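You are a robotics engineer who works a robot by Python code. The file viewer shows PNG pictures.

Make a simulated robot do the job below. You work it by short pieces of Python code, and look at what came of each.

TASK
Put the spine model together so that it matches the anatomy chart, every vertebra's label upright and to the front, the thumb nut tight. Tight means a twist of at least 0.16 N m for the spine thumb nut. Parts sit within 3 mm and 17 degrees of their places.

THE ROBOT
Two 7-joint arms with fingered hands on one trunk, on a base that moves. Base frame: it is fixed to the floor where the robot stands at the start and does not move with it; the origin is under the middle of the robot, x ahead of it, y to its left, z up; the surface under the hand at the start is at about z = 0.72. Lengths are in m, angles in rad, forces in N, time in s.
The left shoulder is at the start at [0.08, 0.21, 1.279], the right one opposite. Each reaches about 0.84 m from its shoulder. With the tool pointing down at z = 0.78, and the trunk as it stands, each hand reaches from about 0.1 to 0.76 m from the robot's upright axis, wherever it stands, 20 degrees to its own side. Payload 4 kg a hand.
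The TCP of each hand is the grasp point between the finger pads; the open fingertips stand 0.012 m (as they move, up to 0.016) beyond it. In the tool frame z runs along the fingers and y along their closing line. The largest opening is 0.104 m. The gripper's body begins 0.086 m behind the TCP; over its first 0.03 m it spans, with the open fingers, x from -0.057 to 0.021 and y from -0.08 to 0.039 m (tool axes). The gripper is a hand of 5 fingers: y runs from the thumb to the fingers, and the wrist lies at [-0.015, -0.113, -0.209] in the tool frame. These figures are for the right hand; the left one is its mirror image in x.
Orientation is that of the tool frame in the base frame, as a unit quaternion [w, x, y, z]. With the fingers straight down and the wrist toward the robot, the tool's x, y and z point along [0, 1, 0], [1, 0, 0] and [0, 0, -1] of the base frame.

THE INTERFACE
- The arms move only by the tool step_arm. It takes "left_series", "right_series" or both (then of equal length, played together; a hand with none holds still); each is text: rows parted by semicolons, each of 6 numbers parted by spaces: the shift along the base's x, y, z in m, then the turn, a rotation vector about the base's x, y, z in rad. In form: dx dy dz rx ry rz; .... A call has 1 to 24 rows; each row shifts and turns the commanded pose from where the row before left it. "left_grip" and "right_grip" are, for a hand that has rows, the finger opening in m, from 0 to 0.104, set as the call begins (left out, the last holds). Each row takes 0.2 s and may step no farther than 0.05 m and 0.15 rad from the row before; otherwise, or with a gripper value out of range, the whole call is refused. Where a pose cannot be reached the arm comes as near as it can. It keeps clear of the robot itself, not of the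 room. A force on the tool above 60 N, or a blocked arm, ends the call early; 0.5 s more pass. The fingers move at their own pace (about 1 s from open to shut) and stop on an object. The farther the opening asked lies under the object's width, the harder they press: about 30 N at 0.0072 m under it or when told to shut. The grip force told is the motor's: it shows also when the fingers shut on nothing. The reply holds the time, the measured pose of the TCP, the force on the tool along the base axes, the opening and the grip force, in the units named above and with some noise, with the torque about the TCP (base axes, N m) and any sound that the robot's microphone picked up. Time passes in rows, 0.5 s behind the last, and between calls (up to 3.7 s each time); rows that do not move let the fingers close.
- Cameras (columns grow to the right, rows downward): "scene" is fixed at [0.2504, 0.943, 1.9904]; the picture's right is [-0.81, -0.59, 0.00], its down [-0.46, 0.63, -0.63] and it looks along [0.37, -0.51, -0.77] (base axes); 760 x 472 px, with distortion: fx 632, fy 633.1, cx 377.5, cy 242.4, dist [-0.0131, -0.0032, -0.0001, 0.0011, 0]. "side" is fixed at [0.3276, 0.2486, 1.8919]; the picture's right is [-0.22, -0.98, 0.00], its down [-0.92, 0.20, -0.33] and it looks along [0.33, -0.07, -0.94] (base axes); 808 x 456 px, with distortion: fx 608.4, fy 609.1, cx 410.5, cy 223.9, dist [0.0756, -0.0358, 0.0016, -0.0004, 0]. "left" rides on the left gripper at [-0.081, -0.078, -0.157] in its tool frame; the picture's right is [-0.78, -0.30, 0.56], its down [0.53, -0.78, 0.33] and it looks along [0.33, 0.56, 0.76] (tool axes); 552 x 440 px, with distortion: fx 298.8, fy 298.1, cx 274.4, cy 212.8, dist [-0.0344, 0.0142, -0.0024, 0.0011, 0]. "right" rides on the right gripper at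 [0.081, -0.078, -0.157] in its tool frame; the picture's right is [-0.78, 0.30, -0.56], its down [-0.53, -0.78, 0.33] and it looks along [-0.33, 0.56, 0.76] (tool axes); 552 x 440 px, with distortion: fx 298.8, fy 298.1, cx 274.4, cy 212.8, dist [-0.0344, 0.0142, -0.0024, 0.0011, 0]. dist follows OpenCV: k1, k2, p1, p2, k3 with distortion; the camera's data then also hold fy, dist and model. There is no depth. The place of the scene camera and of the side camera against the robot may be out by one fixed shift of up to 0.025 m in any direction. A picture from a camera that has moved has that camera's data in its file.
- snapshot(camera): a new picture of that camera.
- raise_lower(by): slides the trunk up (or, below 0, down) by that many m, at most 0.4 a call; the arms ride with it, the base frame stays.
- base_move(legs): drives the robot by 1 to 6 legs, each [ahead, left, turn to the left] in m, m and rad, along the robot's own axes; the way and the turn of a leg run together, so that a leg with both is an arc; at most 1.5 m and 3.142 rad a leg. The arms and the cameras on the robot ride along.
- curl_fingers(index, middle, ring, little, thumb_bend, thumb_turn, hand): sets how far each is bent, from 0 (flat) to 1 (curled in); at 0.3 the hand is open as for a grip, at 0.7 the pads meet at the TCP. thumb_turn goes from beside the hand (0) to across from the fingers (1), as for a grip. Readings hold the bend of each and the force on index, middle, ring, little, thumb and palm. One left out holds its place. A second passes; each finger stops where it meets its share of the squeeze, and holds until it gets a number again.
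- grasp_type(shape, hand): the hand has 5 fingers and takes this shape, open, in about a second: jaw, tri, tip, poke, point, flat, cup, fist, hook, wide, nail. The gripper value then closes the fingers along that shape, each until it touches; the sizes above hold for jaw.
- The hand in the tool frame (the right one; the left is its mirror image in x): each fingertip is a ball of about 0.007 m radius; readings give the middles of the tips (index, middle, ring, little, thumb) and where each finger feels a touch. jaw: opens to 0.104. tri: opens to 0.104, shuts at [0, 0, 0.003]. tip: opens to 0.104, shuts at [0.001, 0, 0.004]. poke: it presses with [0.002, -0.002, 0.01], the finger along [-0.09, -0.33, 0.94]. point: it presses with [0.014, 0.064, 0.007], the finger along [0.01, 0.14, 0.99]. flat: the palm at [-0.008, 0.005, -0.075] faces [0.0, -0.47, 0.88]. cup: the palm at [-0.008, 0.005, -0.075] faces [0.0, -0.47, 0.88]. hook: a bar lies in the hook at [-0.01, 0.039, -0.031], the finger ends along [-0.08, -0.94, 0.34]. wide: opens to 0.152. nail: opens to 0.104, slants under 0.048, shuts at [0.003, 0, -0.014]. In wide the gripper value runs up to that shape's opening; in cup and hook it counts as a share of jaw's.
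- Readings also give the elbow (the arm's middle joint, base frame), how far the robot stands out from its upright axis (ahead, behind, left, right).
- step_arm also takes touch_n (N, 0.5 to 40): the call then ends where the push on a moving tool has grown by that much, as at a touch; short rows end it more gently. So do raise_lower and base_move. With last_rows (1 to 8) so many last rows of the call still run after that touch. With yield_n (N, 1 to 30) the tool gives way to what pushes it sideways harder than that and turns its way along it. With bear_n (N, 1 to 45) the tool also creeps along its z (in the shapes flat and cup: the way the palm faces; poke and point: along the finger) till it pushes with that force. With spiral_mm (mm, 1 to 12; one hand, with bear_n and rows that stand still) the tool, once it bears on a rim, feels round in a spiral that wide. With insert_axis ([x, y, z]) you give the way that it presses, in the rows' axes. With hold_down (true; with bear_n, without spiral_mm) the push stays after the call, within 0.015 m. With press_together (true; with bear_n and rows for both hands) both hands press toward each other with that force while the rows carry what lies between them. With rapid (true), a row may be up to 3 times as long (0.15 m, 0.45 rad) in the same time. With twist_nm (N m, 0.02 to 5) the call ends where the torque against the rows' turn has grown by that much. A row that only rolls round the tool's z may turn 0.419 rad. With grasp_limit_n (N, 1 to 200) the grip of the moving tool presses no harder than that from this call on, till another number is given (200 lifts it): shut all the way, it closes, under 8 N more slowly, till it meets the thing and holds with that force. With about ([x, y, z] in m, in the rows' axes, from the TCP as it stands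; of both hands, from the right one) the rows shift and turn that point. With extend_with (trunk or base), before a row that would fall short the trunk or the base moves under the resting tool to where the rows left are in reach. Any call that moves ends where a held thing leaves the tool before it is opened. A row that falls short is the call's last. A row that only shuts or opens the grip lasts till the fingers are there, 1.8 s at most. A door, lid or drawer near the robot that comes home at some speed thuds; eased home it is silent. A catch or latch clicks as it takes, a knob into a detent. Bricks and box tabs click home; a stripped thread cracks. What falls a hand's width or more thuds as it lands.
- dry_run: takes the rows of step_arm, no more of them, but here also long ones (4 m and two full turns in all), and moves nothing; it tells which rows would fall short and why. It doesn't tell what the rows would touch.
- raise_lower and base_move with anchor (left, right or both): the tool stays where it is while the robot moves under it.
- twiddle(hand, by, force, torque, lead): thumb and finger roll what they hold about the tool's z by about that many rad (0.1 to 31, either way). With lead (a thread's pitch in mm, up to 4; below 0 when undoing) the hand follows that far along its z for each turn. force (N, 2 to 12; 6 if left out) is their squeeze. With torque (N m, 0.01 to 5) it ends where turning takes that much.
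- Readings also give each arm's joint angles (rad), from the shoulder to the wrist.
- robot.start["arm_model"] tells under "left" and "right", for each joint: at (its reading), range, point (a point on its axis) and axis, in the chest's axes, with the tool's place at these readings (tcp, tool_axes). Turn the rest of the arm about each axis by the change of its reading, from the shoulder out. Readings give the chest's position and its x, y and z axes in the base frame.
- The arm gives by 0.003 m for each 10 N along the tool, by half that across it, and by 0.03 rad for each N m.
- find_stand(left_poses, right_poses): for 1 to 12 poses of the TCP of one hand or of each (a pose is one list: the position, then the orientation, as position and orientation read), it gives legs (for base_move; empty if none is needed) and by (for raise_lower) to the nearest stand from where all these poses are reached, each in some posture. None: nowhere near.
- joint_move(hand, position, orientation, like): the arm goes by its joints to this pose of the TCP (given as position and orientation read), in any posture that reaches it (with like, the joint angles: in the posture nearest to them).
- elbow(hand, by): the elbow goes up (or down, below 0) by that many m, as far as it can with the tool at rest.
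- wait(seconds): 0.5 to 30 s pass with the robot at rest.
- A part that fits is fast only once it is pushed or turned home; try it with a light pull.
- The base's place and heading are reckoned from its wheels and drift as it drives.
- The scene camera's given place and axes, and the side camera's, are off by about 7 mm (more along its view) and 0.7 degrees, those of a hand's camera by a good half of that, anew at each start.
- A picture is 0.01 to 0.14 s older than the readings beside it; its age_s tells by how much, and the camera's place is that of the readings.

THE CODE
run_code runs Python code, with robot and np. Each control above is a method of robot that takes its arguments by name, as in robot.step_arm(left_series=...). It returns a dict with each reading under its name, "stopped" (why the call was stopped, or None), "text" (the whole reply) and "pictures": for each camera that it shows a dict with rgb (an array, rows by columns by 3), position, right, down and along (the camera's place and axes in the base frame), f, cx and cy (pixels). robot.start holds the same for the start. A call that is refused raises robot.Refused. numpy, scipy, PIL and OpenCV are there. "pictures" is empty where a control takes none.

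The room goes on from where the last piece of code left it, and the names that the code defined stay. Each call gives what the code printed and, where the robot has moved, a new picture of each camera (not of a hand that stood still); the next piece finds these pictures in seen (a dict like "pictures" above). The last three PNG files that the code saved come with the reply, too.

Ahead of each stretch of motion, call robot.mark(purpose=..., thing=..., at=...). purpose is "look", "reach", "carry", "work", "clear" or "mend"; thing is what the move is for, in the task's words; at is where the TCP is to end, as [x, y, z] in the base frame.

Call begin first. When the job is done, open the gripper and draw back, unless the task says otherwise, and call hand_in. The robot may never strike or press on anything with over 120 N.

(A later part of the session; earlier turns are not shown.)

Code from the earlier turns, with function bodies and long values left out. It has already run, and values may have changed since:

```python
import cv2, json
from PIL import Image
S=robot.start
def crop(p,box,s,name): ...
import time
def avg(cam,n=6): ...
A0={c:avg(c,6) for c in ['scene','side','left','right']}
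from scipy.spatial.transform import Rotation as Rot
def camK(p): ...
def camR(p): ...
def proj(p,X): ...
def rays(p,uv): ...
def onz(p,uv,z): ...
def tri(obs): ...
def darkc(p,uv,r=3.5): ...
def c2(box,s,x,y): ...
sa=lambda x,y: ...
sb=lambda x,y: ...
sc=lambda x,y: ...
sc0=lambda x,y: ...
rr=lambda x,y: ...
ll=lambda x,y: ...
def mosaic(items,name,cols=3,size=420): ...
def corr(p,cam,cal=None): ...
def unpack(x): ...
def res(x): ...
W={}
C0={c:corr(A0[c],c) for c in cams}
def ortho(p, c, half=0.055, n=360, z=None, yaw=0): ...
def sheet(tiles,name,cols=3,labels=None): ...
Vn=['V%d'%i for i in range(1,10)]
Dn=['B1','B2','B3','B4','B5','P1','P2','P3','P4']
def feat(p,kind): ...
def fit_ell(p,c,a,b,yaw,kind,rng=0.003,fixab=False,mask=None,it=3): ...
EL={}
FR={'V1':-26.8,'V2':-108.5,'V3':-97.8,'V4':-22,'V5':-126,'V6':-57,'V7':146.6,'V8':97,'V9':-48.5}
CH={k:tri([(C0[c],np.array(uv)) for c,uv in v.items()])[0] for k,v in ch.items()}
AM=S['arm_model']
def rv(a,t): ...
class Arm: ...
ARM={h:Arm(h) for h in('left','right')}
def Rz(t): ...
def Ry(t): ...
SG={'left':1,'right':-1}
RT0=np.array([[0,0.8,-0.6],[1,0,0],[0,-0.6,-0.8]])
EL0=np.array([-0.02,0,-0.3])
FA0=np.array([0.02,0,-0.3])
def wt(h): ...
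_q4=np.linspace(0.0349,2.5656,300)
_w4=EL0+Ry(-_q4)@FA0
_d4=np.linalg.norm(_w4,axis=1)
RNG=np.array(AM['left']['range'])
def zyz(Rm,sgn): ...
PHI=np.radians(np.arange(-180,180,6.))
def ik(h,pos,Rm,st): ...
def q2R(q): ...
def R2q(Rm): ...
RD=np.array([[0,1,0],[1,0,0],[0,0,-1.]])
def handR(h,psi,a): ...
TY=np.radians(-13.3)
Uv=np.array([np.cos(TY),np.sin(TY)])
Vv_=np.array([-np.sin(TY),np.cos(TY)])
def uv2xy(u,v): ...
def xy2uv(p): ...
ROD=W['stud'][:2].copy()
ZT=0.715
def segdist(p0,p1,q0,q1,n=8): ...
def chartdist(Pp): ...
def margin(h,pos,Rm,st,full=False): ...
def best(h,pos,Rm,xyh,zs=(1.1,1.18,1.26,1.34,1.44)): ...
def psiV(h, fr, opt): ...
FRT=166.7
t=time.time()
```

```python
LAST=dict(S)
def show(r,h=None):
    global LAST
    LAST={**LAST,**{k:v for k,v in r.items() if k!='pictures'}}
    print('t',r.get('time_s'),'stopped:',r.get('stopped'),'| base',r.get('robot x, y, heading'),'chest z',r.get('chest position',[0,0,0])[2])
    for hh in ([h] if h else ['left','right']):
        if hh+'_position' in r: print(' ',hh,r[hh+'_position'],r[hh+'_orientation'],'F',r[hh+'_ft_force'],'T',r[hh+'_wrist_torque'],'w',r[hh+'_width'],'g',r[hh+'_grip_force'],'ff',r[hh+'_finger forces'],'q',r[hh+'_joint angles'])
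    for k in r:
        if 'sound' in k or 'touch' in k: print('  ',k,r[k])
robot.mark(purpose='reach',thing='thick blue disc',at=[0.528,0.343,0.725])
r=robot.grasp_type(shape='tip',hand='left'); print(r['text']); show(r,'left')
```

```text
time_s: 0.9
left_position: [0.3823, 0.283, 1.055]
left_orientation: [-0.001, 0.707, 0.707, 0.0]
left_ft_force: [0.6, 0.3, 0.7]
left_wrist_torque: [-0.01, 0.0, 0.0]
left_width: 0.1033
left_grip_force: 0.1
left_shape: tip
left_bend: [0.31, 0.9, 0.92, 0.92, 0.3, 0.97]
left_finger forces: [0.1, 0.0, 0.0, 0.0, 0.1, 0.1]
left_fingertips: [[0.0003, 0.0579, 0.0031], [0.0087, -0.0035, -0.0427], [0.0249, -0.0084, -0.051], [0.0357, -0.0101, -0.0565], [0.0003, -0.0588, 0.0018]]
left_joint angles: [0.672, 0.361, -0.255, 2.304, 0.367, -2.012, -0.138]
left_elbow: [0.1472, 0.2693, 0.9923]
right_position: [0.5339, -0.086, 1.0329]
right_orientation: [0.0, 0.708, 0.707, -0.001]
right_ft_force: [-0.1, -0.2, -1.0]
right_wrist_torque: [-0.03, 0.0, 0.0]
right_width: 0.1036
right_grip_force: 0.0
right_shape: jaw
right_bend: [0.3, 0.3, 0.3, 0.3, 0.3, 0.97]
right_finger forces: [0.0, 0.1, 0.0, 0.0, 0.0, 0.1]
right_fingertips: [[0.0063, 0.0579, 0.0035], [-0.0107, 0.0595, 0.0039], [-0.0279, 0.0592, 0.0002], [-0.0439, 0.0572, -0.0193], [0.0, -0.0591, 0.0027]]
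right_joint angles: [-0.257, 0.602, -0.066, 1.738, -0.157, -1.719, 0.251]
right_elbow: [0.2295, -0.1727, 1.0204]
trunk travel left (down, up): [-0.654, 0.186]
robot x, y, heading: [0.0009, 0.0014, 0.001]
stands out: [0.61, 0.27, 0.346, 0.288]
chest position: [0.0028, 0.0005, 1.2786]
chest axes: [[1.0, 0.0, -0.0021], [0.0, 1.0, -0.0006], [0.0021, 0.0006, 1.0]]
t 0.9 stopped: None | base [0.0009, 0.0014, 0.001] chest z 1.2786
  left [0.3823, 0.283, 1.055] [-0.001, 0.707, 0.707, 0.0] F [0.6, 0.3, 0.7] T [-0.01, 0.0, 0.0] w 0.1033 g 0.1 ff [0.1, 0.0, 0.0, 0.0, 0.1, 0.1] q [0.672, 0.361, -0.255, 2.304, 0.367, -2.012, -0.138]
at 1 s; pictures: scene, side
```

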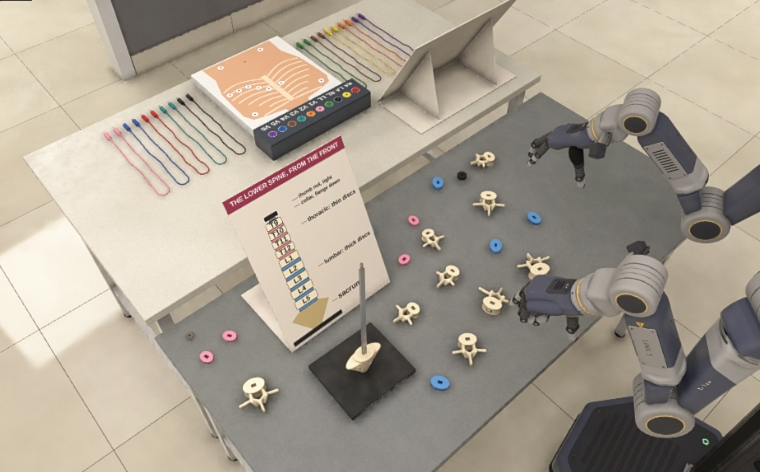

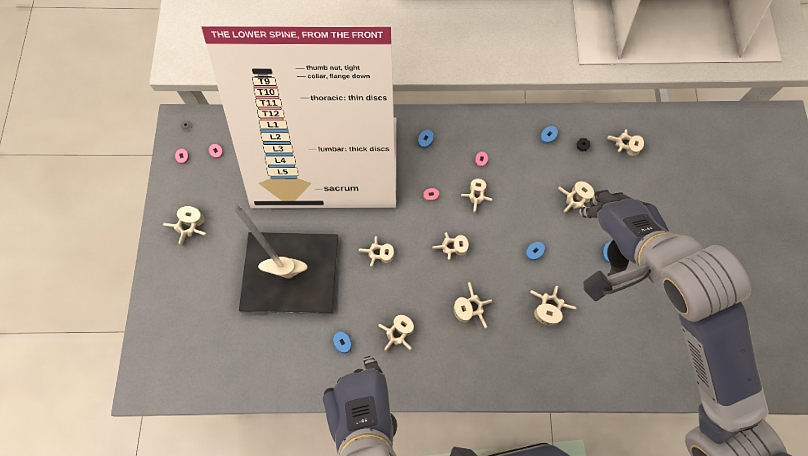

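```python
pl=avg('left',3); ps=avg('scene',3)
crop(pl,(60,60,400,400),3.5,'a.png'); crop(ps,(470,240,660,360),6,'b.png')
print(pl['position'],pl['along'],A0['left']['position'],A0['left']['along'])
```

```text
[0.3058 0.2025 1.2127] [ 0.5542  0.3324 -0.7631] [0.3054 0.2025 1.2122] [ 0.555   0.3327 -0.7624]
at 1 s; pictures: a.png, b.png
```

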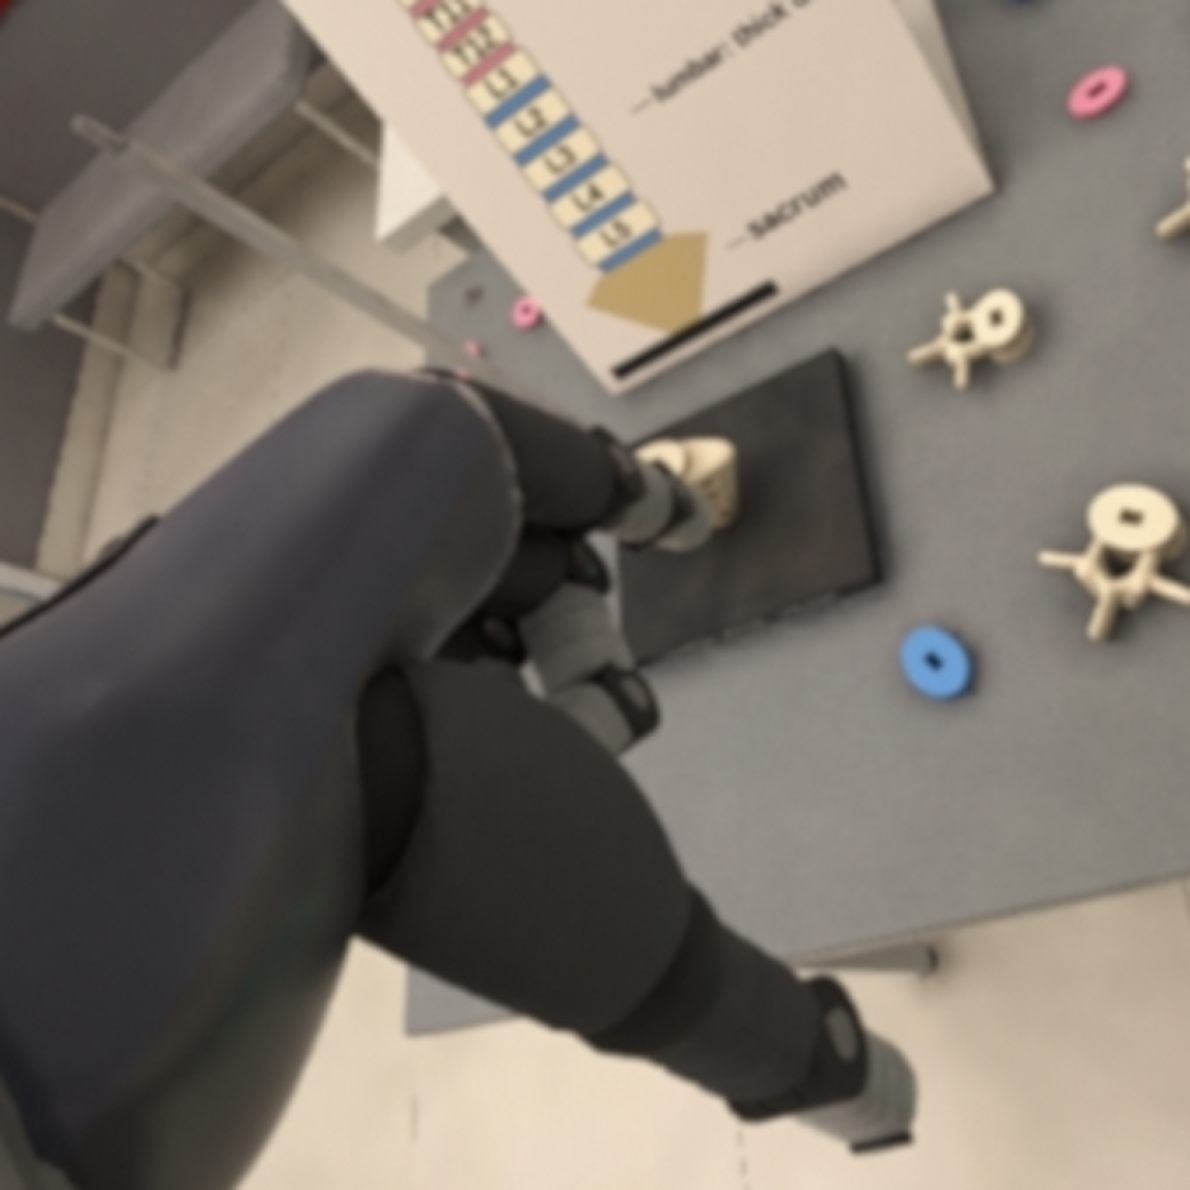

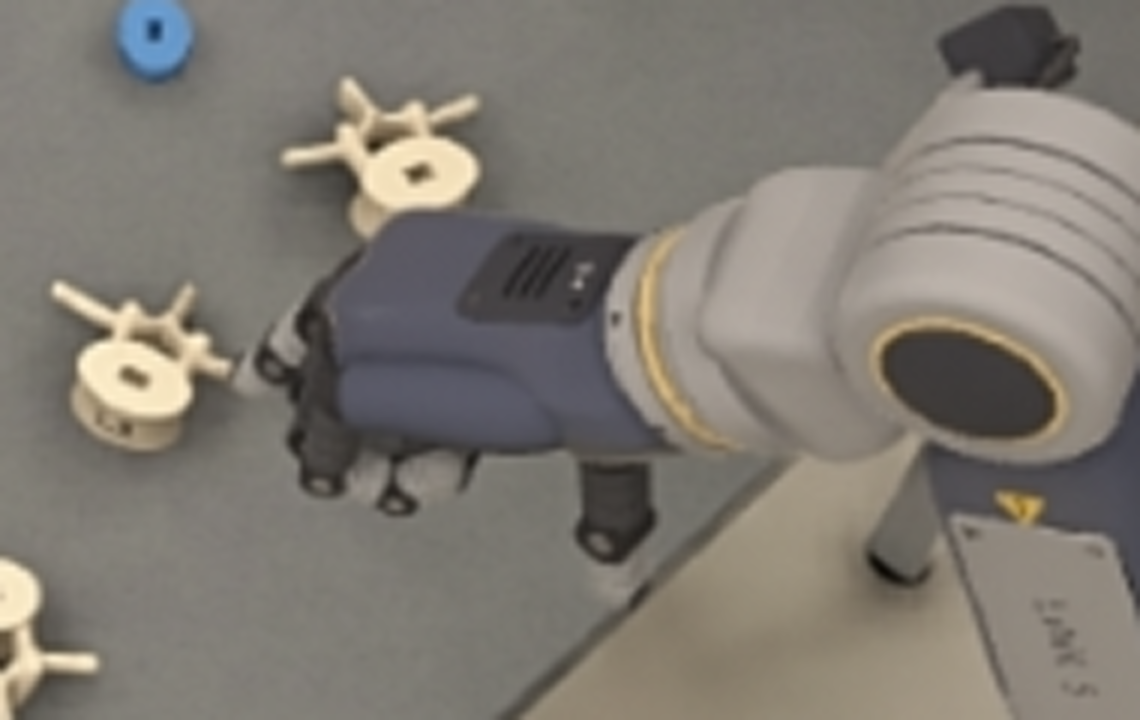

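```python
import itertools
PHI=np.radians(np.arange(-180,180,10.))
US=[0.0,0.09,0.17]; VS=np.arange(0.0,0.81,0.1); HS=[-40,-13.3,0,15,30,45]
STD=[(u,v,hd) for u in US for v in VS for hd in HS]
def stxy(s): return (*uv2xy(s[0],s[1]),np.radians(s[2]))
def handfree(h,pos,Rm):
    pts=np.array(pos)+np.array([[0.015*SG[h],-0.1135,-0.209],[0.018*SG[h],-0.05,-0.13],[0.02*SG[h],0,-0.06],[-0.081*SG[h],-0.078,-0.157],[0,0.03,-0.02]])@Rm.T
    rad=np.array([0.07,0.06,0.055,0.04,0.025]); return (chartdist(pts)-rad).min(), (segdist(pts,pts,np.r_[ROD,0.72],np.r_[ROD,1.12],2)-rad).min()
def table(h,poss,Rm,zs):
    out=np.full(len(STD),-1.)
    for i,s in enumerate(STD):
        xyh=stxy(s); sh=np.array(xyh[:2])+(Rz(xyh[2])@[0.079,0.21*SG[h],0])[:2]
        if np.linalg.norm((np.array(poss[0])+Rm@wt(h))[:2]-sh)>0.585: continue
        out[i]=min(best(h,p,Rm,xyh,z)[0] for p,z in zip(poss,zs))
    return out
t=time.time()
PL={}
for h in('left','right'):
    for psi in(76.7,166.7,-103.3,-13.3):
        PL[h,psi]=table(h,[[*ROD,1.14],[*ROD,0.85]],handR(h,psi,30),[(1.25,1.35,1.44),(1.15,1.25,1.35)])
PK={}
YAW={k:np.degrees(EL[k][4]) for k in EL}
for k in Vn+Dn:
    for h in('left','right'):
        opts=[(psiV(h,FR[k],o),psiV(h,FRT,o)) for o in 'AB'] if k[0]=='V' else [(YAW[k]+d,76.7+d) for d in(0,90,180,270)]
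        for pp,pl_ in opts:
            pp=(pp+180)%360-180; pl_=round((pl_+180)%360-180,1); Rm=handR(h,pp,30)
            if min(handfree(h,W[k],Rm))<0.015: continue
            PK[k,h,round(pp,1),pl_]=table(h,[W[k]],Rm,[(1.12,1.2,1.28)])
print(time.time()-t)
for key,v in PK.items():
    if key[0][0]=='V':
        both=np.minimum(v,PL[key[1],key[3]]); j=both.argmax(); print(key,(v>0.25).sum(),'both best',round(both[j],2),np.round(STD[j],2),(both>0.25).sum())
```

```text
31.001253128051758
('V1', 'left', -116.8, 76.7) 3 both best -1.0 [  0.   0. -40.] 0
('V1', 'left', 63.2, -103.3) 78 both best 0.77 [  0.09   0.7  -40.  ] 31
('V1', 'right', -116.8, 76.7) 20 both best 0.46 [ 0.09  0.7  15.  ] 4
('V2', 'left', 161.5, 76.7) 6 both best 0.52 [  0.17   0.   -40.  ] 4
('V2', 'right', -18.5, -103.3) 144 both best 0.78 [ 0.   0.4 45. ] 28
('V3', 'left', 172.2, 76.7) 1 both best 0.32 [  0.17   0.   -40.  ] 1
('V3', 'left', -7.8, -103.3) 73 both best 0.73 [  0.17   0.6  -40.  ] 18
('V3', 'right', -7.8, -103.3) 117 both best 0.67 [ 0.   0.4 30. ] 14
('V4', 'left', -112, 76.7) 0 both best -1.0 [  0.   0. -40.] 0
('V4', 'left', 68, -103.3) 19 both best 0.3 [  0.09   0.3  -40.  ] 1
('V4', 'right', 68, -103.3) 8 both best 0.2 [ 0.17  0.2  45.  ] 0
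('V4', 'right', -112, 76.7) 85 both best 0.87 [ 0.17  0.4  15.  ] 60
('V5', 'left', 144, 76.7) 0 both best -1.0 [  0.   0. -40.] 0
('V5', 'left', -36, -103.3) 2 both best -1.0 [  0.   0. -40.] 0
('V5', 'right', -36, -103.3) 29 both best 0.2 [ 0.17  0.2  45.  ] 0
('V5', 'right', 144, 76.7) 0 both best -1.0 [  0.   0. -40.] 0
('V6', 'left', -147, 76.7) 0 both best -1.0 [  0.   0. -40.] 0
('V6', 'left', 33, -103.3) 14 both best 0.12 [  0.17   0.3  -40.  ] 0
('V6', 'right', 33, -103.3) 19 both best 0.18 [ 0.17  0.2  45.  ] 0
('V6', 'right', -147, 76.7) 47 both best 0.91 [ 0.17  0.3  30.  ] 32
('V7', 'left', 56.6, 76.7) 30 both best 0.72 [  0.   0. -40.] 26
('V7', 'left', -123.4, -103.3) 20 both best 0.3 [  0.09   0.3  -40.  ] 1
('V7', 'right', -123.4, -103.3) 112 both best 0.78 [ 0.   0.4 45. ] 27
('V7', 'right', 56.6, 76.7) 77 both best 0.55 [  0.17   0.4  -13.3 ] 25
('V8', 'left', 7, 76.7) 98 both best 1.06 [0.09 0.   0.  ] 72
('V8', 'left', -173, -103.3) 11 both best 0.3 [  0.09   0.3  -40.  ] 1
('V8', 'right', -173, -103.3) 84 both best 0.76 [ 0.   0.5 45. ] 25
('V8', 'right', 7, 76.7) 126 both best 0.79 [ 0.09  0.4  15.  ] 57
('V9', 'left', -138.5, 76.7) 32 both best 0.46 [0.17 0.2  0.  ] 24
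('V9', 'left', 41.5, -103.3) 94 both best 0.54 [  0.17   0.4  -13.3 ] 13
('V9', 'right', 41.5, -103.3) 130 both best 0.67 [ 0.   0.4 30. ] 18
('V9', 'right', -138.5, 76.7) 68 both best 0.55 [  0.17   0.7  -13.3 ] 39
at 1 s; pictures: none, as the robot has not moved
```

```python
SA=np.array(STD,float); dd=np.linalg.norm(SA[:,None,:2]-SA[None,:,:2],axis=2); dh=np.abs(np.radians(SA[:,None,2]-SA[None,:,2]))
MC=np.where(np.eye(len(STD),dtype=bool),0,1.5+2*dd+0.8*dh)
def pen(m): return np.where(m<0.25,1e3,np.clip(0.55-m,0,None)*3)
def plan(order,start,allow=lambda key:True,verbose=True):
    cost=MC[start].copy(); paths=[[] for _ in STD]
    for k in order:
        bc=np.full(len(STD),1e9); bp=[None]*len(STD)
        for key,v in PK.items():
            if key[0]!=k or not allow(key): continue
            c1=cost[:,None]+MC; j1=c1.argmin(0); c1=c1.min(0)+pen(v)
            extra=0.3 if key[3] in(166.7,-13.3) else 0
            c2_=c1[:,None]+MC; j2=c2_.argmin(0); c2_=c2_.min(0)+pen(PL[key[1],key[3]])+extra
            for s in np.where(c2_<bc)[0]: bc[s]=c2_[s]; bp[s]=paths[j1[j2[s]]]+[(key,j2[s],s)] 
        cost=bc; paths=[p or [] for p in bp]
    s=cost.argmin()
    if verbose:
        for key,a,b in paths[s]: print(key,np.round(STD[a],2),round(PK[key][a],2),'->',np.round(STD[b],2),round(PL[key[1],key[3]][b],2))
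    return cost[s]
s0=STD.index((0.0,0.0,0)); res_=[]
for bs in itertools.permutations(['B2','B3','B4','B5']):
    order=['B1','V7',bs[0],'V1',bs[1],'V8',bs[2],'V6',bs[3],'V9']
    res_.append((plan(order,s0,verbose=False),order))
res_.sort(); print(res_[0]); o1=res_[0][1]; res_=[]
for ps_ in itertools.permutations(['P1','P2','P3','P4']):
    order=o1+[ps_[0],'V5',ps_[1],'V3',ps_[2],'V2',ps_[3],'V4']; res_.append((plan(order,s0,verbose=False),order))
res_.sort(); print(res_[0]); plan(res_[0][1],s0)
```

```text
(np.float64(1003.175772102272), ['B1', 'V7', 'B2', 'V1', 'B3', 'V8', 'B4', 'V6', 'B5', 'V9'])
(np.float64(1011.6435461327264), ['B1', 'V7', 'B2', 'V1', 'B3', 'V8', 'B4', 'V6', 'B5', 'V9', 'P3', 'V5', 'P4', 'V3', 'P1', 'V2', 'P2', 'V4'])
('B1', 'left', np.float64(20.0), 76.7) [0. 0. 0.] 0.94 -> [0. 0. 0.] 0.85
('V7', 'left', 56.6, 76.7) [0. 0. 0.] 0.64 -> [0. 0. 0.] 0.85
('B2', 'left', np.float64(-128.9), -13.3) [0. 0. 0.] -1.0 -> [0.17 0.3  0.  ] 0.61
('V1', 'left', 63.2, -103.3) [0.17 0.3  0.  ] 1.13 -> [0.17 0.3  0.  ] 0.35
('B3', 'right', np.float64(-53.8), 76.7) [0.17 0.3  0.  ] 0.83 -> [0.17 0.3  0.  ] 0.62
('V8', 'right', 7, 76.7) [0.17 0.3  0.  ] 0.73 -> [0.17 0.3  0.  ] 0.62
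('B4', 'right', np.float64(-59.9), 76.7) [0.17 0.3  0.  ] 0.84 -> [0.17 0.3  0.  ] 0.62
('V6', 'right', -147, 76.7) [0.17 0.3  0.  ] 0.71 -> [0.17 0.3  0.  ] 0.62
('B5', 'right', np.float64(-25.1), 76.7) [0.17 0.3  0.  ] 0.71 -> [0.17 0.3  0.  ] 0.62
('V9', 'left', 41.5, -103.3) [0.17 0.3  0.  ] 0.76 -> [0.17 0.3  0.  ] 0.35
('P3', 'right', np.float64(-26.9), 76.7) [0.17 0.3  0.  ] 1.04 -> [0.17 0.3  0.  ] 0.62
('V5', 'right', -36, -103.3) [0.17 0.3  0.  ] 0.3 -> [ 0.   0.4 15. ] 0.54
('P4', 'right', np.float64(-88.8), -103.3) [ 0.   0.4 15. ] 0.78 -> [ 0.   0.4 15. ] 0.54
('V3', 'right', -7.8, -103.3) [ 0.   0.4 15. ] 0.84 -> [ 0.   0.4 15. ] 0.54
('P1', 'right', np.float64(-87.6), -13.3) [0.17 0.8  0.  ] 0.62 -> [0.17 0.8  0.  ] 0.44
('V2', 'right', -18.5, -103.3) [0.17 0.8  0.  ] 0.51 -> [0.17 0.8  0.  ] 0.26
('P2', 'right', np.float64(-71.4), -13.3) [0.17 0.8  0.  ] 0.86 -> [0.17 0.8  0.  ] 0.44
('V4', 'right', -112, 76.7) [0.17 0.8  0.  ] 0.68 -> [0.17 0.8  0.  ] 0.49
at 1 s; pictures: none, as the robot has not moved
```

```python
CAMT={'left':dict(pos=np.array([-0.081,-0.078,-0.157])),'right':dict(pos=np.array([0.081,-0.078,-0.157]))}
def toolcam(p,h,st):
    "camera in tool frame from a picture and readings"
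    Rt=q2R(st[h+'_orientation']); q=dict(p); q['position']=Rt.T@(p['position']-np.array(st[h+'_position']))
    for a in('right','down','along'): q[a]=Rt.T@p[a]
    return q
TC={h:toolcam(A0[h],h,S) for h in('left','right')}
for h in TC: print(h,TC[h]['position'],camR(TC[h]))
tl=dict(pl); tl.update({k:TC['left'][k] for k in('position','right','down','along')})
def onx(p,uv,x):
    d=rays(p,uv); t=(x-p['position'][0])/d[:,0]; return p['position']+d*t[:,None]
print('tips px',proj(tl,LAST['left_fingertips']), proj(tl,[[0,0,0]]))
print(proj(corr(tl,'left'),LAST['left_fingertips']))
mosaic([(pl,(240,240),45),(pl,(308,365),30),(A0['right'],(235,365),30),(A0['right'],(295,195),30)],'a.png',2,600)
```

```text
left [-0.0803 -0.0769 -0.1576] [[-0.7776 -0.2964  0.5546]
 [ 0.5342 -0.7765  0.3341]
 [ 0.3316  0.5561  0.7621]]
right [ 0.0805 -0.0791 -0.1555] [[-0.7763  0.2961 -0.5565]
 [-0.5355 -0.7755  0.3343]
 [-0.3325  0.5576  0.7606]]
tips px [[256.4185 202.23  ]
 [223.0743 267.1573]
 [191.7167 286.8365]
 [169.8564 297.5359]
 [312.5318 365.7858]] [[277.8426 268.996 ]]
[[252.814  201.2893]
 [217.0033 265.6622]
 [185.3508 285.2012]
 [163.3608 295.7971]
 [306.473  365.3582]]
at 1 s; pictures: a.png
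```

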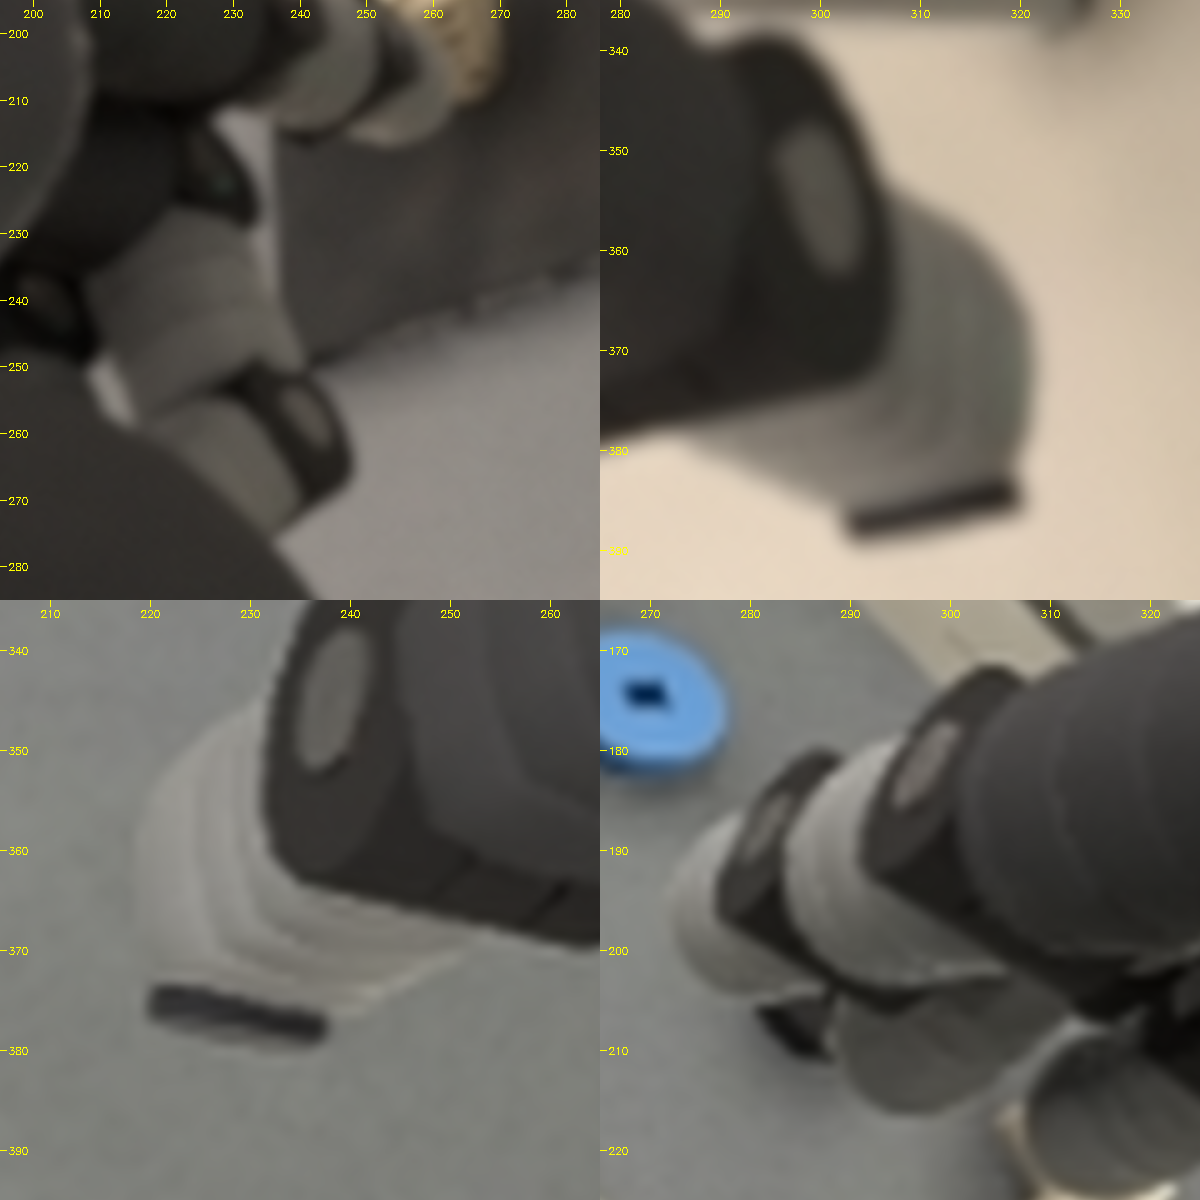

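```python
tlc=corr(tl,'left')
print('mid DIP',onx(tlc,(240.5,257.5),0.002),'PIP',onx(tlc,(228,220),0.001),'ring PIP',onx(tlc,(200,241),0.018))
print('thumb IP',onx(tlc,(300,354.5),-0.009),'nail',onx(tlc,(319.5,384),-0.005),onx(tlc,(303,387.5),0.005))
from scipy.spatial.transform import Slerp
def pose(h): return np.array(LAST[h+'_position']),q2R(LAST[h+'_orientation'])
CMD={h:(np.array(S[h+'_position']),RD.copy()) for h in('left','right')}
def path(p0,R0,way,ds=0.04,dr=0.13,n=None,smooth=True):
    """way: list of (pos,R or None). Returns list of poses, corners rounded, turn spread over the path."""
    Pw=[np.array(p0,float)]+[np.array(w[0],float) for w in way]; Rw=[R0]+[w[1] for w in way]
    L=np.r_[0,np.cumsum([np.linalg.norm(Pw[i+1]-Pw[i]) +1e-6 for i in range(len(way))])]
    idx=[i for i,r_ in enumerate(Rw) if r_ is not None]; sl=Slerp(L[idx],Rot.from_matrix([Rw[i] for i in idx]))
    s=np.concatenate([np.linspace(L[i],L[i+1],200,endpoint=False) for i in range(len(way))]+[[L[-1]]])
    Pd=np.stack([np.interp(s,L,np.array(Pw)[:,k]) for k in range(3)],1); Rd=sl(np.clip(s,L[0],L[idx[-1]]))
    c=np.r_[0,np.cumsum(np.maximum(np.linalg.norm(np.diff(Pd,axis=0),axis=1)/ds,(Rd[1:]*Rd[:-1].inv()).magnitude()/dr)+1e-9)]
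    n=n or max(1,int(np.ceil(c[-1]-1e-3))); ss=np.interp(np.linspace(0,c[-1],n+1),c,s)
    Pn=np.stack([np.interp(ss,L,np.array(Pw)[:,k]) for k in range(3)],1); Rn=sl(np.clip(ss,L[0],L[idx[-1]])).as_matrix()
    if smooth and n>3 and len(way)>1: Pn[1:-1]=0.25*Pn[:-2]+0.5*Pn[1:-1]+0.25*Pn[2:]
    return list(zip(Pn,Rn))
def rows(ps):
    return [np.r_[ps[i+1][0]-ps[i][0],Rot.from_matrix(ps[i+1][1]@ps[i][1].T).as_rotvec()] for i in range(len(ps)-1)]
def txt(rw): return '; '.join(' '.join('%.5f'%v for v in r_) for r_ in rw)
def stand(): b=LAST['robot x, y, heading']; return (b[0],b[1],b[2],LAST['chest position'][2])
def track(h,ps,st=None,q0=None,verbose=False):
    "follow a path with the nearest posture that keeps a margin; returns the worst margin and the last q"
    st=st or stand(); q=np.array(LAST[h+'_joint angles'] if q0 is None else q0); worst=9; jump=0
    for p,Rm in ps:
        Q,E,w,sh=ik(h,p,Rm,st)
        if len(Q)==0: return -1,q,9
        m=np.minimum(Q-RNG[:,0],RNG[:,1]-Q).min(1); d=np.abs(Q-q).max(1)
        j=(d+1.5*np.clip(0.4-m,0,None)).argmin(); jump=max(jump,d[j]); q=Q[j]; worst=min(worst,m[j])
        if verbose: print(p,q.round(2),E[j])
    return round(worst,2),q.round(2),round(jump,2)
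PHI=np.radians(np.arange(-180,180,3.))
Rp=handR('left',20,30); pre=np.r_[W['B1'][:2],0.775]
ps=path(*pose('left'),[([0.48,0.33,0.88],Rp),(pre,Rp)]); print(len(ps),track('left',ps[1:]))
print(robot.dry_run(left_series=txt(rows(ps)))['text'])
```

```text
mid DIP [[ 0.002   0.0013 -0.0294]] PIP [[ 0.001   0.0258 -0.0334]] ring PIP [[ 0.018   0.0182 -0.0417]]
thumb IP [[-0.009  -0.0559 -0.0185]] nail [[-0.005  -0.0694 -0.0014]] [[ 0.005  -0.068  -0.0007]]
10 (np.float64(0.18), array([ 0.78,  0.29, -0.27,  1.1 ,  0.79, -0.88, -0.34]), np.float64(0.18))
every row is in reach
left fingertips at the last pose, as now bent (base frame): [[0.583, 0.361, 0.773], [0.514, 0.369, 0.808], [0.504, 0.385, 0.807], [0.498, 0.395, 0.806], [0.473, 0.322, 0.773]]
at 1 s; pictures: scene, side
```

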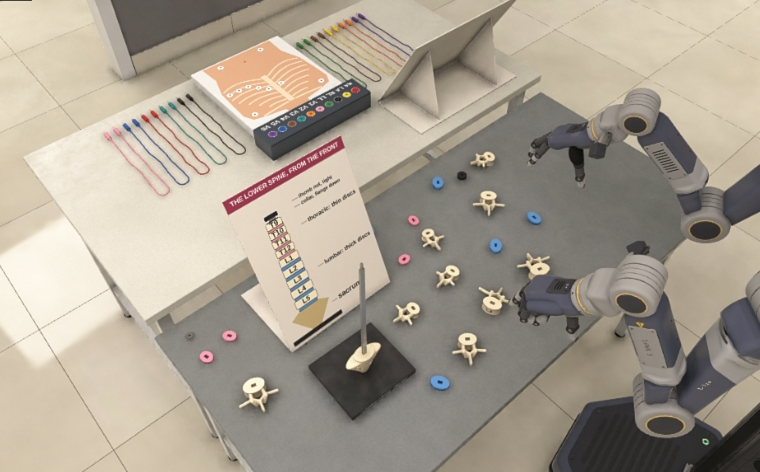

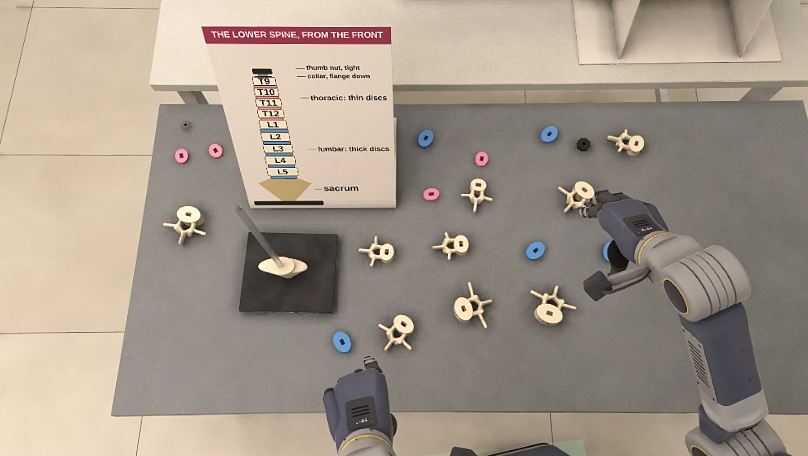

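```python
LOG=[]
def go(h,way,grip=None,ds=0.04,dr=0.13,start=None,quiet=False,still=0,**kw):
    p0,R0=start or pose(h)
    way=list(way)
    if way[-1][1] is None: way[-1]=(way[-1][0],[R0,*[w[1] for w in way if w[1] is not None]][-1])
    rw=rows(path(p0,R0,way,ds,dr))+[np.zeros(6)]*still
    for i in range(0,len(rw),24):
        a={h+'_series':txt(rw[i:i+24])}
        if grip is not None and i==0: a[h+'_grip']=grip
        r=robot.step_arm(**a,**kw)
        if r['stopped']: break
    if quiet: LAST.update({k:v for k,v in r.items() if k!='pictures'})
    else: show(r,h)
    return r
def shot(cam,n=3):
    p=avg(cam,n); p['cam']=cam; p['state']={k:v for k,v in LAST.items() if k not in('arm_model','pictures','text')}; LOG.append(p); return p
robot.mark(purpose='reach',thing='thick blue disc',at=[0.528,0.343,0.725])
r=go('left',[([0.48,0.33,0.88],Rp),(pre,Rp)],grip=0.058)
p1=shot('left'); print(r['left_fingertips']); print(toolcam(p1,'left',LAST)['position'])
def overlay(p,pts,name,s=2.5,box=None):
    im=cv2.resize(p['rgb'],None,fx=s,fy=s,interpolation=cv2.INTER_CUBIC)
    for k,X in pts.items():
        if (np.array(X)-p['position'])@p['along']<0.03: continue
        u,v=proj(p,X)[0]
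        if 0<=u<p['rgb'].shape[1] and 0<=v<p['rgb'].shape[0]:
            c=(int((u+.5)*s),int((v+.5)*s)); cv2.drawMarker(im,c,(255,0,0),cv2.MARKER_CROSS,9,1); cv2.putText(im,k,(c[0]+8,c[1]-8),0,0.5,(255,0,0),1)
    if box: im=im[int(box[1]*s):int(box[3]*s),int(box[0]*s):int(box[2]*s)]
    Image.fromarray(im).save(name)
overlay(corr(p1,'left'),W,'a.png')
```

```text
t 3.8 stopped: None | base [0.0009, 0.0014, 0.001] chest z 1.2786
  left [0.5292, 0.3438, 0.7743] [0.21, 0.554, 0.792, -0.149] F [-0.9, 0.2, -0.1] T [-0.02, 0.01, 0.0] w 0.057 g 0.0 ff [0.0, 0.1, 0.0, 0.1, 0.0, 0.0] q [0.665, 0.286, -0.099, 1.1, 0.756, -0.908, -0.368]
[[0.0004, 0.0359, 0.0041], [0.0093, -0.0044, -0.0475], [0.0258, -0.0067, -0.0548], [0.0385, -0.008, -0.0628], [0.0003, -0.0373, 0.003]]
[-0.0828 -0.0759 -0.1574]
at 4 s; pictures: scene, left, side, a.png
```

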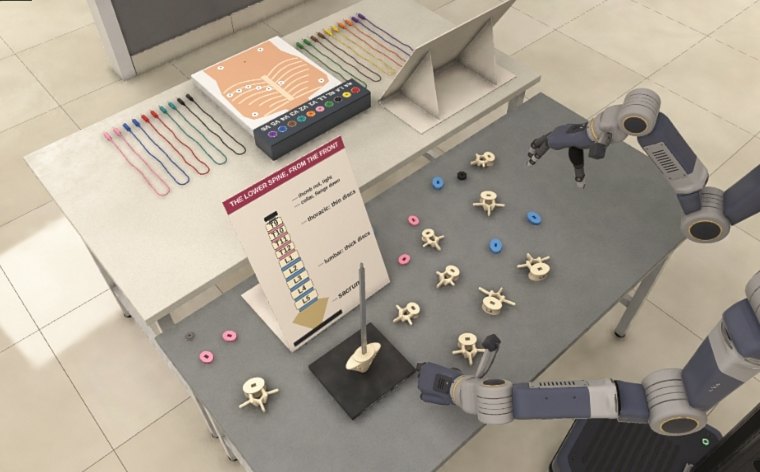

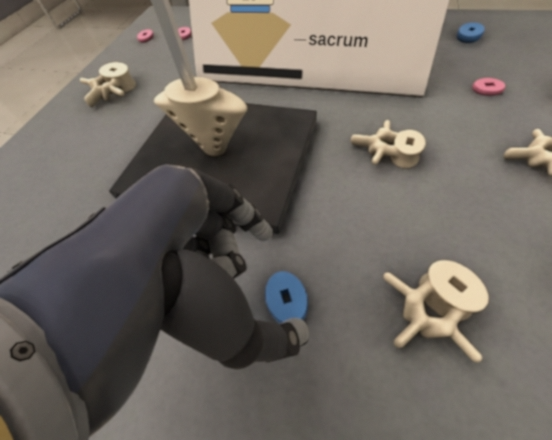

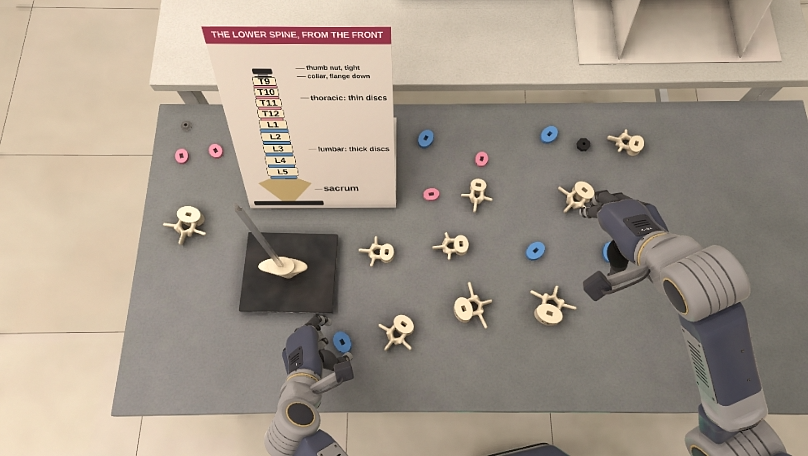

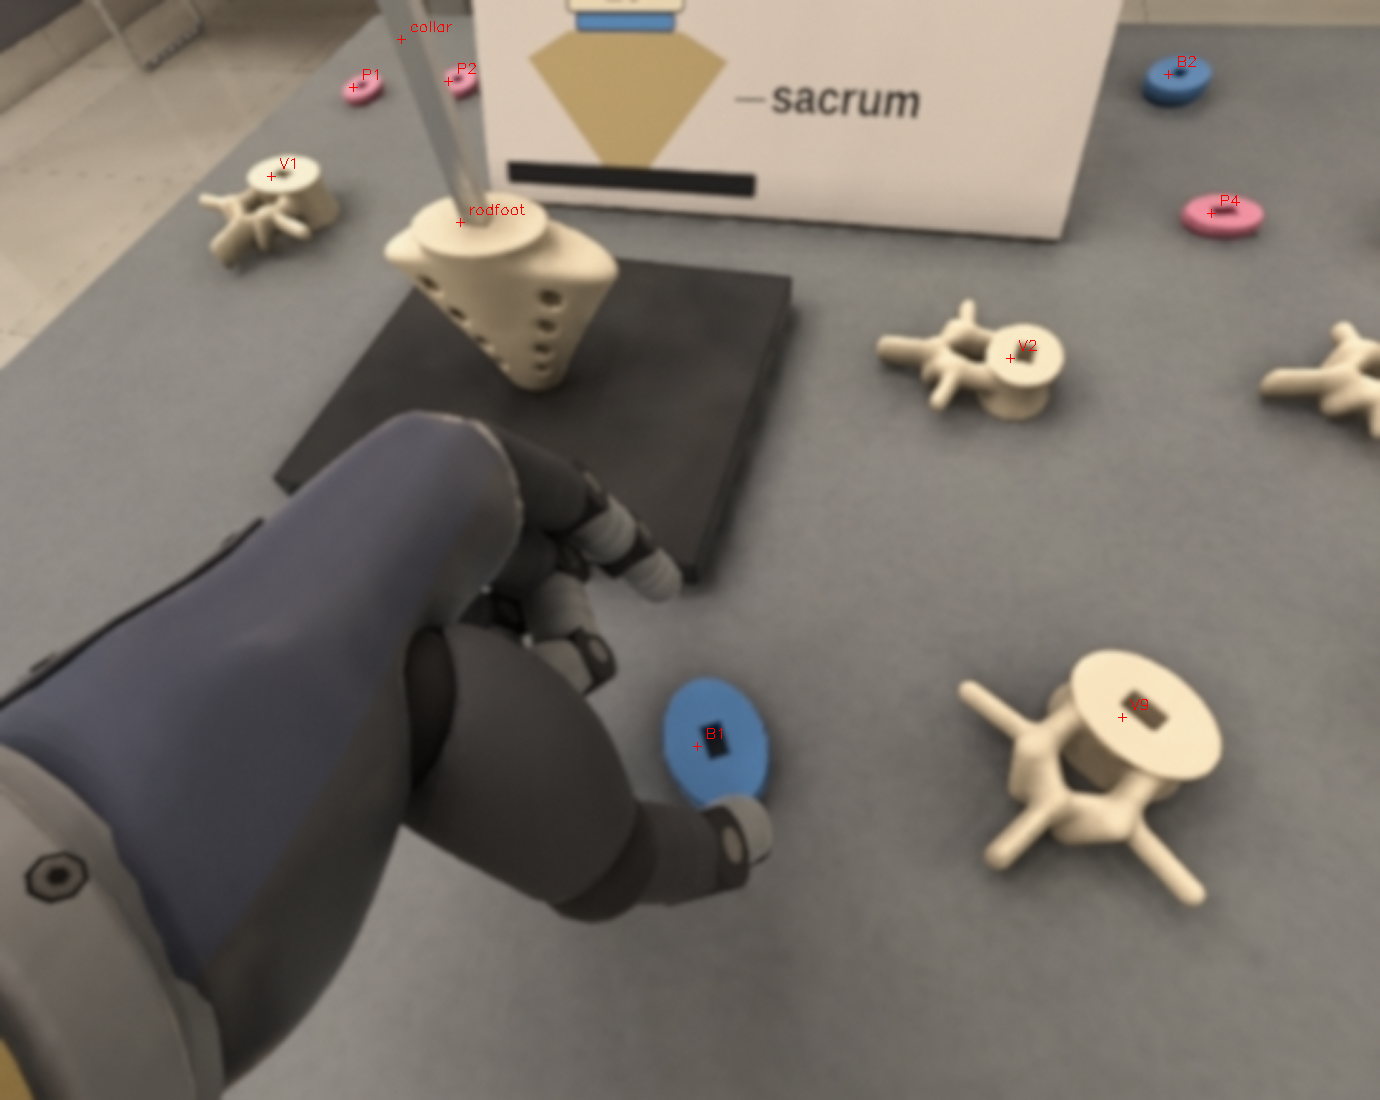

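```python
NOMP={'left':np.array([-0.081,-0.078,-0.157]),'right':np.array([0.081,-0.078,-0.157])}
def camdiff(p,h,st):
    Rt=q2R(st[h+'_orientation']); return p['position']-(np.array(st[h+'_position'])+Rt@NOMP[h]), camR(p)@Rt
for p,h,st in[(A0['left'],'left',S),(A0['right'],'right',S),(p1,'left',LAST)]:
    d,Rc=camdiff(p,h,st); print(d,Rc.ravel())
o=lambda x,y:((x+.5)/2.5-.5,(y+.5)/2.5-.5)
ob1={'V1':darkc(p1,o(283,174),3),'P1':darkc(p1,o(362,86),2.2),'B2':darkc(p1,o(1180,72),3),'P4':darkc(p1,o(1224,211),5),'V2':darkc(p1,o(1026,353),6),'V9':darkc(p1,o(1145,710),12),'B1':darkc(p1,o(715,740),10)}
print(ob1)
mosaic([(p1,(262,230),15),(p1,(296,332),20),(p1,(190,86),15),(p1,ob1['B1'],30),(p1,ob1['V9'],35),(p1,ob1['V2'],20)],'a.png')
print(proj(corr(dict(p1,**{k:TC['left'][k] for k in('position','right','down','along')}),'left'),LAST['left_fingertips'])[[0,4]])
```

```text
[0.0011 0.0007 0.0006] [-0.7776 -0.2964  0.5546  0.5342 -0.7765  0.3341  0.3316  0.5561  0.7621]
[-0.0011 -0.0005 -0.0015] [-0.7763  0.2961 -0.5565 -0.5355 -0.7755  0.3343 -0.3325  0.5576  0.7606]
[ 0.0024 -0.0006  0.0013] [-0.7763 -0.2971  0.5559  0.5355 -0.7761  0.333   0.3325  0.5562  0.7616]
{'V1': array([112.4483,  69.1209]), 'P1': array([144.2738,  33.5569]), 'B2': array([471.4037,  28.6249]), 'P4': array([489.146 ,  83.8234]), 'V2': array([409.5124, 141.0169]), 'V9': array([457.0557, 283.8863]), 'B1': array([285.469 , 295.8733])}
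[[261.3235 225.2151]
 [294.4042 326.1364]]
at 4 s; pictures: a.png
```

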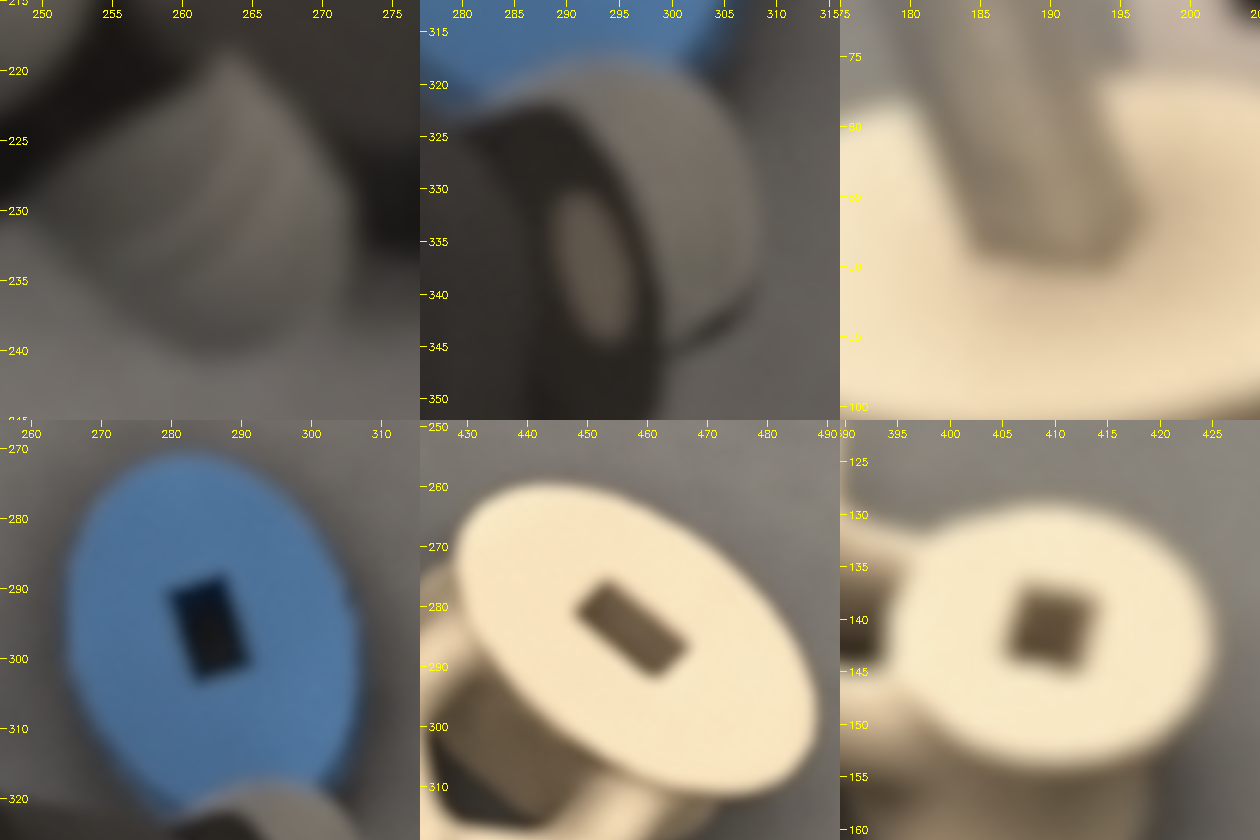

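```python
for i in range(4):
    p=robot.snapshot(camera='left')['pictures']['left']; print(p['position'],p['along'],p['right'],darkc(p,ob1['B1'],10),p['age_s'])
def fkw(h,st):
    t,Rm,_=ARM[h].fk(st[h+'_joint angles']); Rc=np.array(st['chest axes']).T
    return np.array(st['chest position'])+Rc@t, Rc@Rm
for h,st in[('left',S),('right',S),('left',LAST),('right',LAST)]:
    t,Rm=fkw(h,st); print(h,t-np.array(st[h+'_position']),Rot.from_matrix(Rm@q2R(st[h+'_orientation']).T).as_rotvec())
```

```text
[0.4562 0.3241 0.9523] [ 0.551   0.1043 -0.828 ] [ 0.0455 -0.9944 -0.0951] [285.4452 295.8726] 0.037
[0.4562 0.3241 0.9523] [ 0.551   0.1043 -0.828 ] [ 0.0455 -0.9944 -0.0951] [285.448  295.8473] 0.037
[0.4562 0.3241 0.9523] [ 0.551   0.1043 -0.828 ] [ 0.0455 -0.9944 -0.0951] [285.4569 295.8648] 0.037
[0.4562 0.3241 0.9523] [ 0.551   0.1043 -0.828 ] [ 0.0455 -0.9944 -0.0951] [285.466  295.8729] 0.037
left [-0.0016 -0.0007  0.0005] [-0.0016 -0.0021 -0.0013]
right [-0.0021 -0.0018  0.0007] [ 0.0019 -0.0021  0.0011]
left [-0.0012 -0.0017  0.0011] [-0.0019 -0.0028 -0.0009]
right [-0.0024 -0.0013  0.0007] [-0.0009 -0.0016  0.002 ]
at 4 s; pictures: none, as the robot has not moved
```

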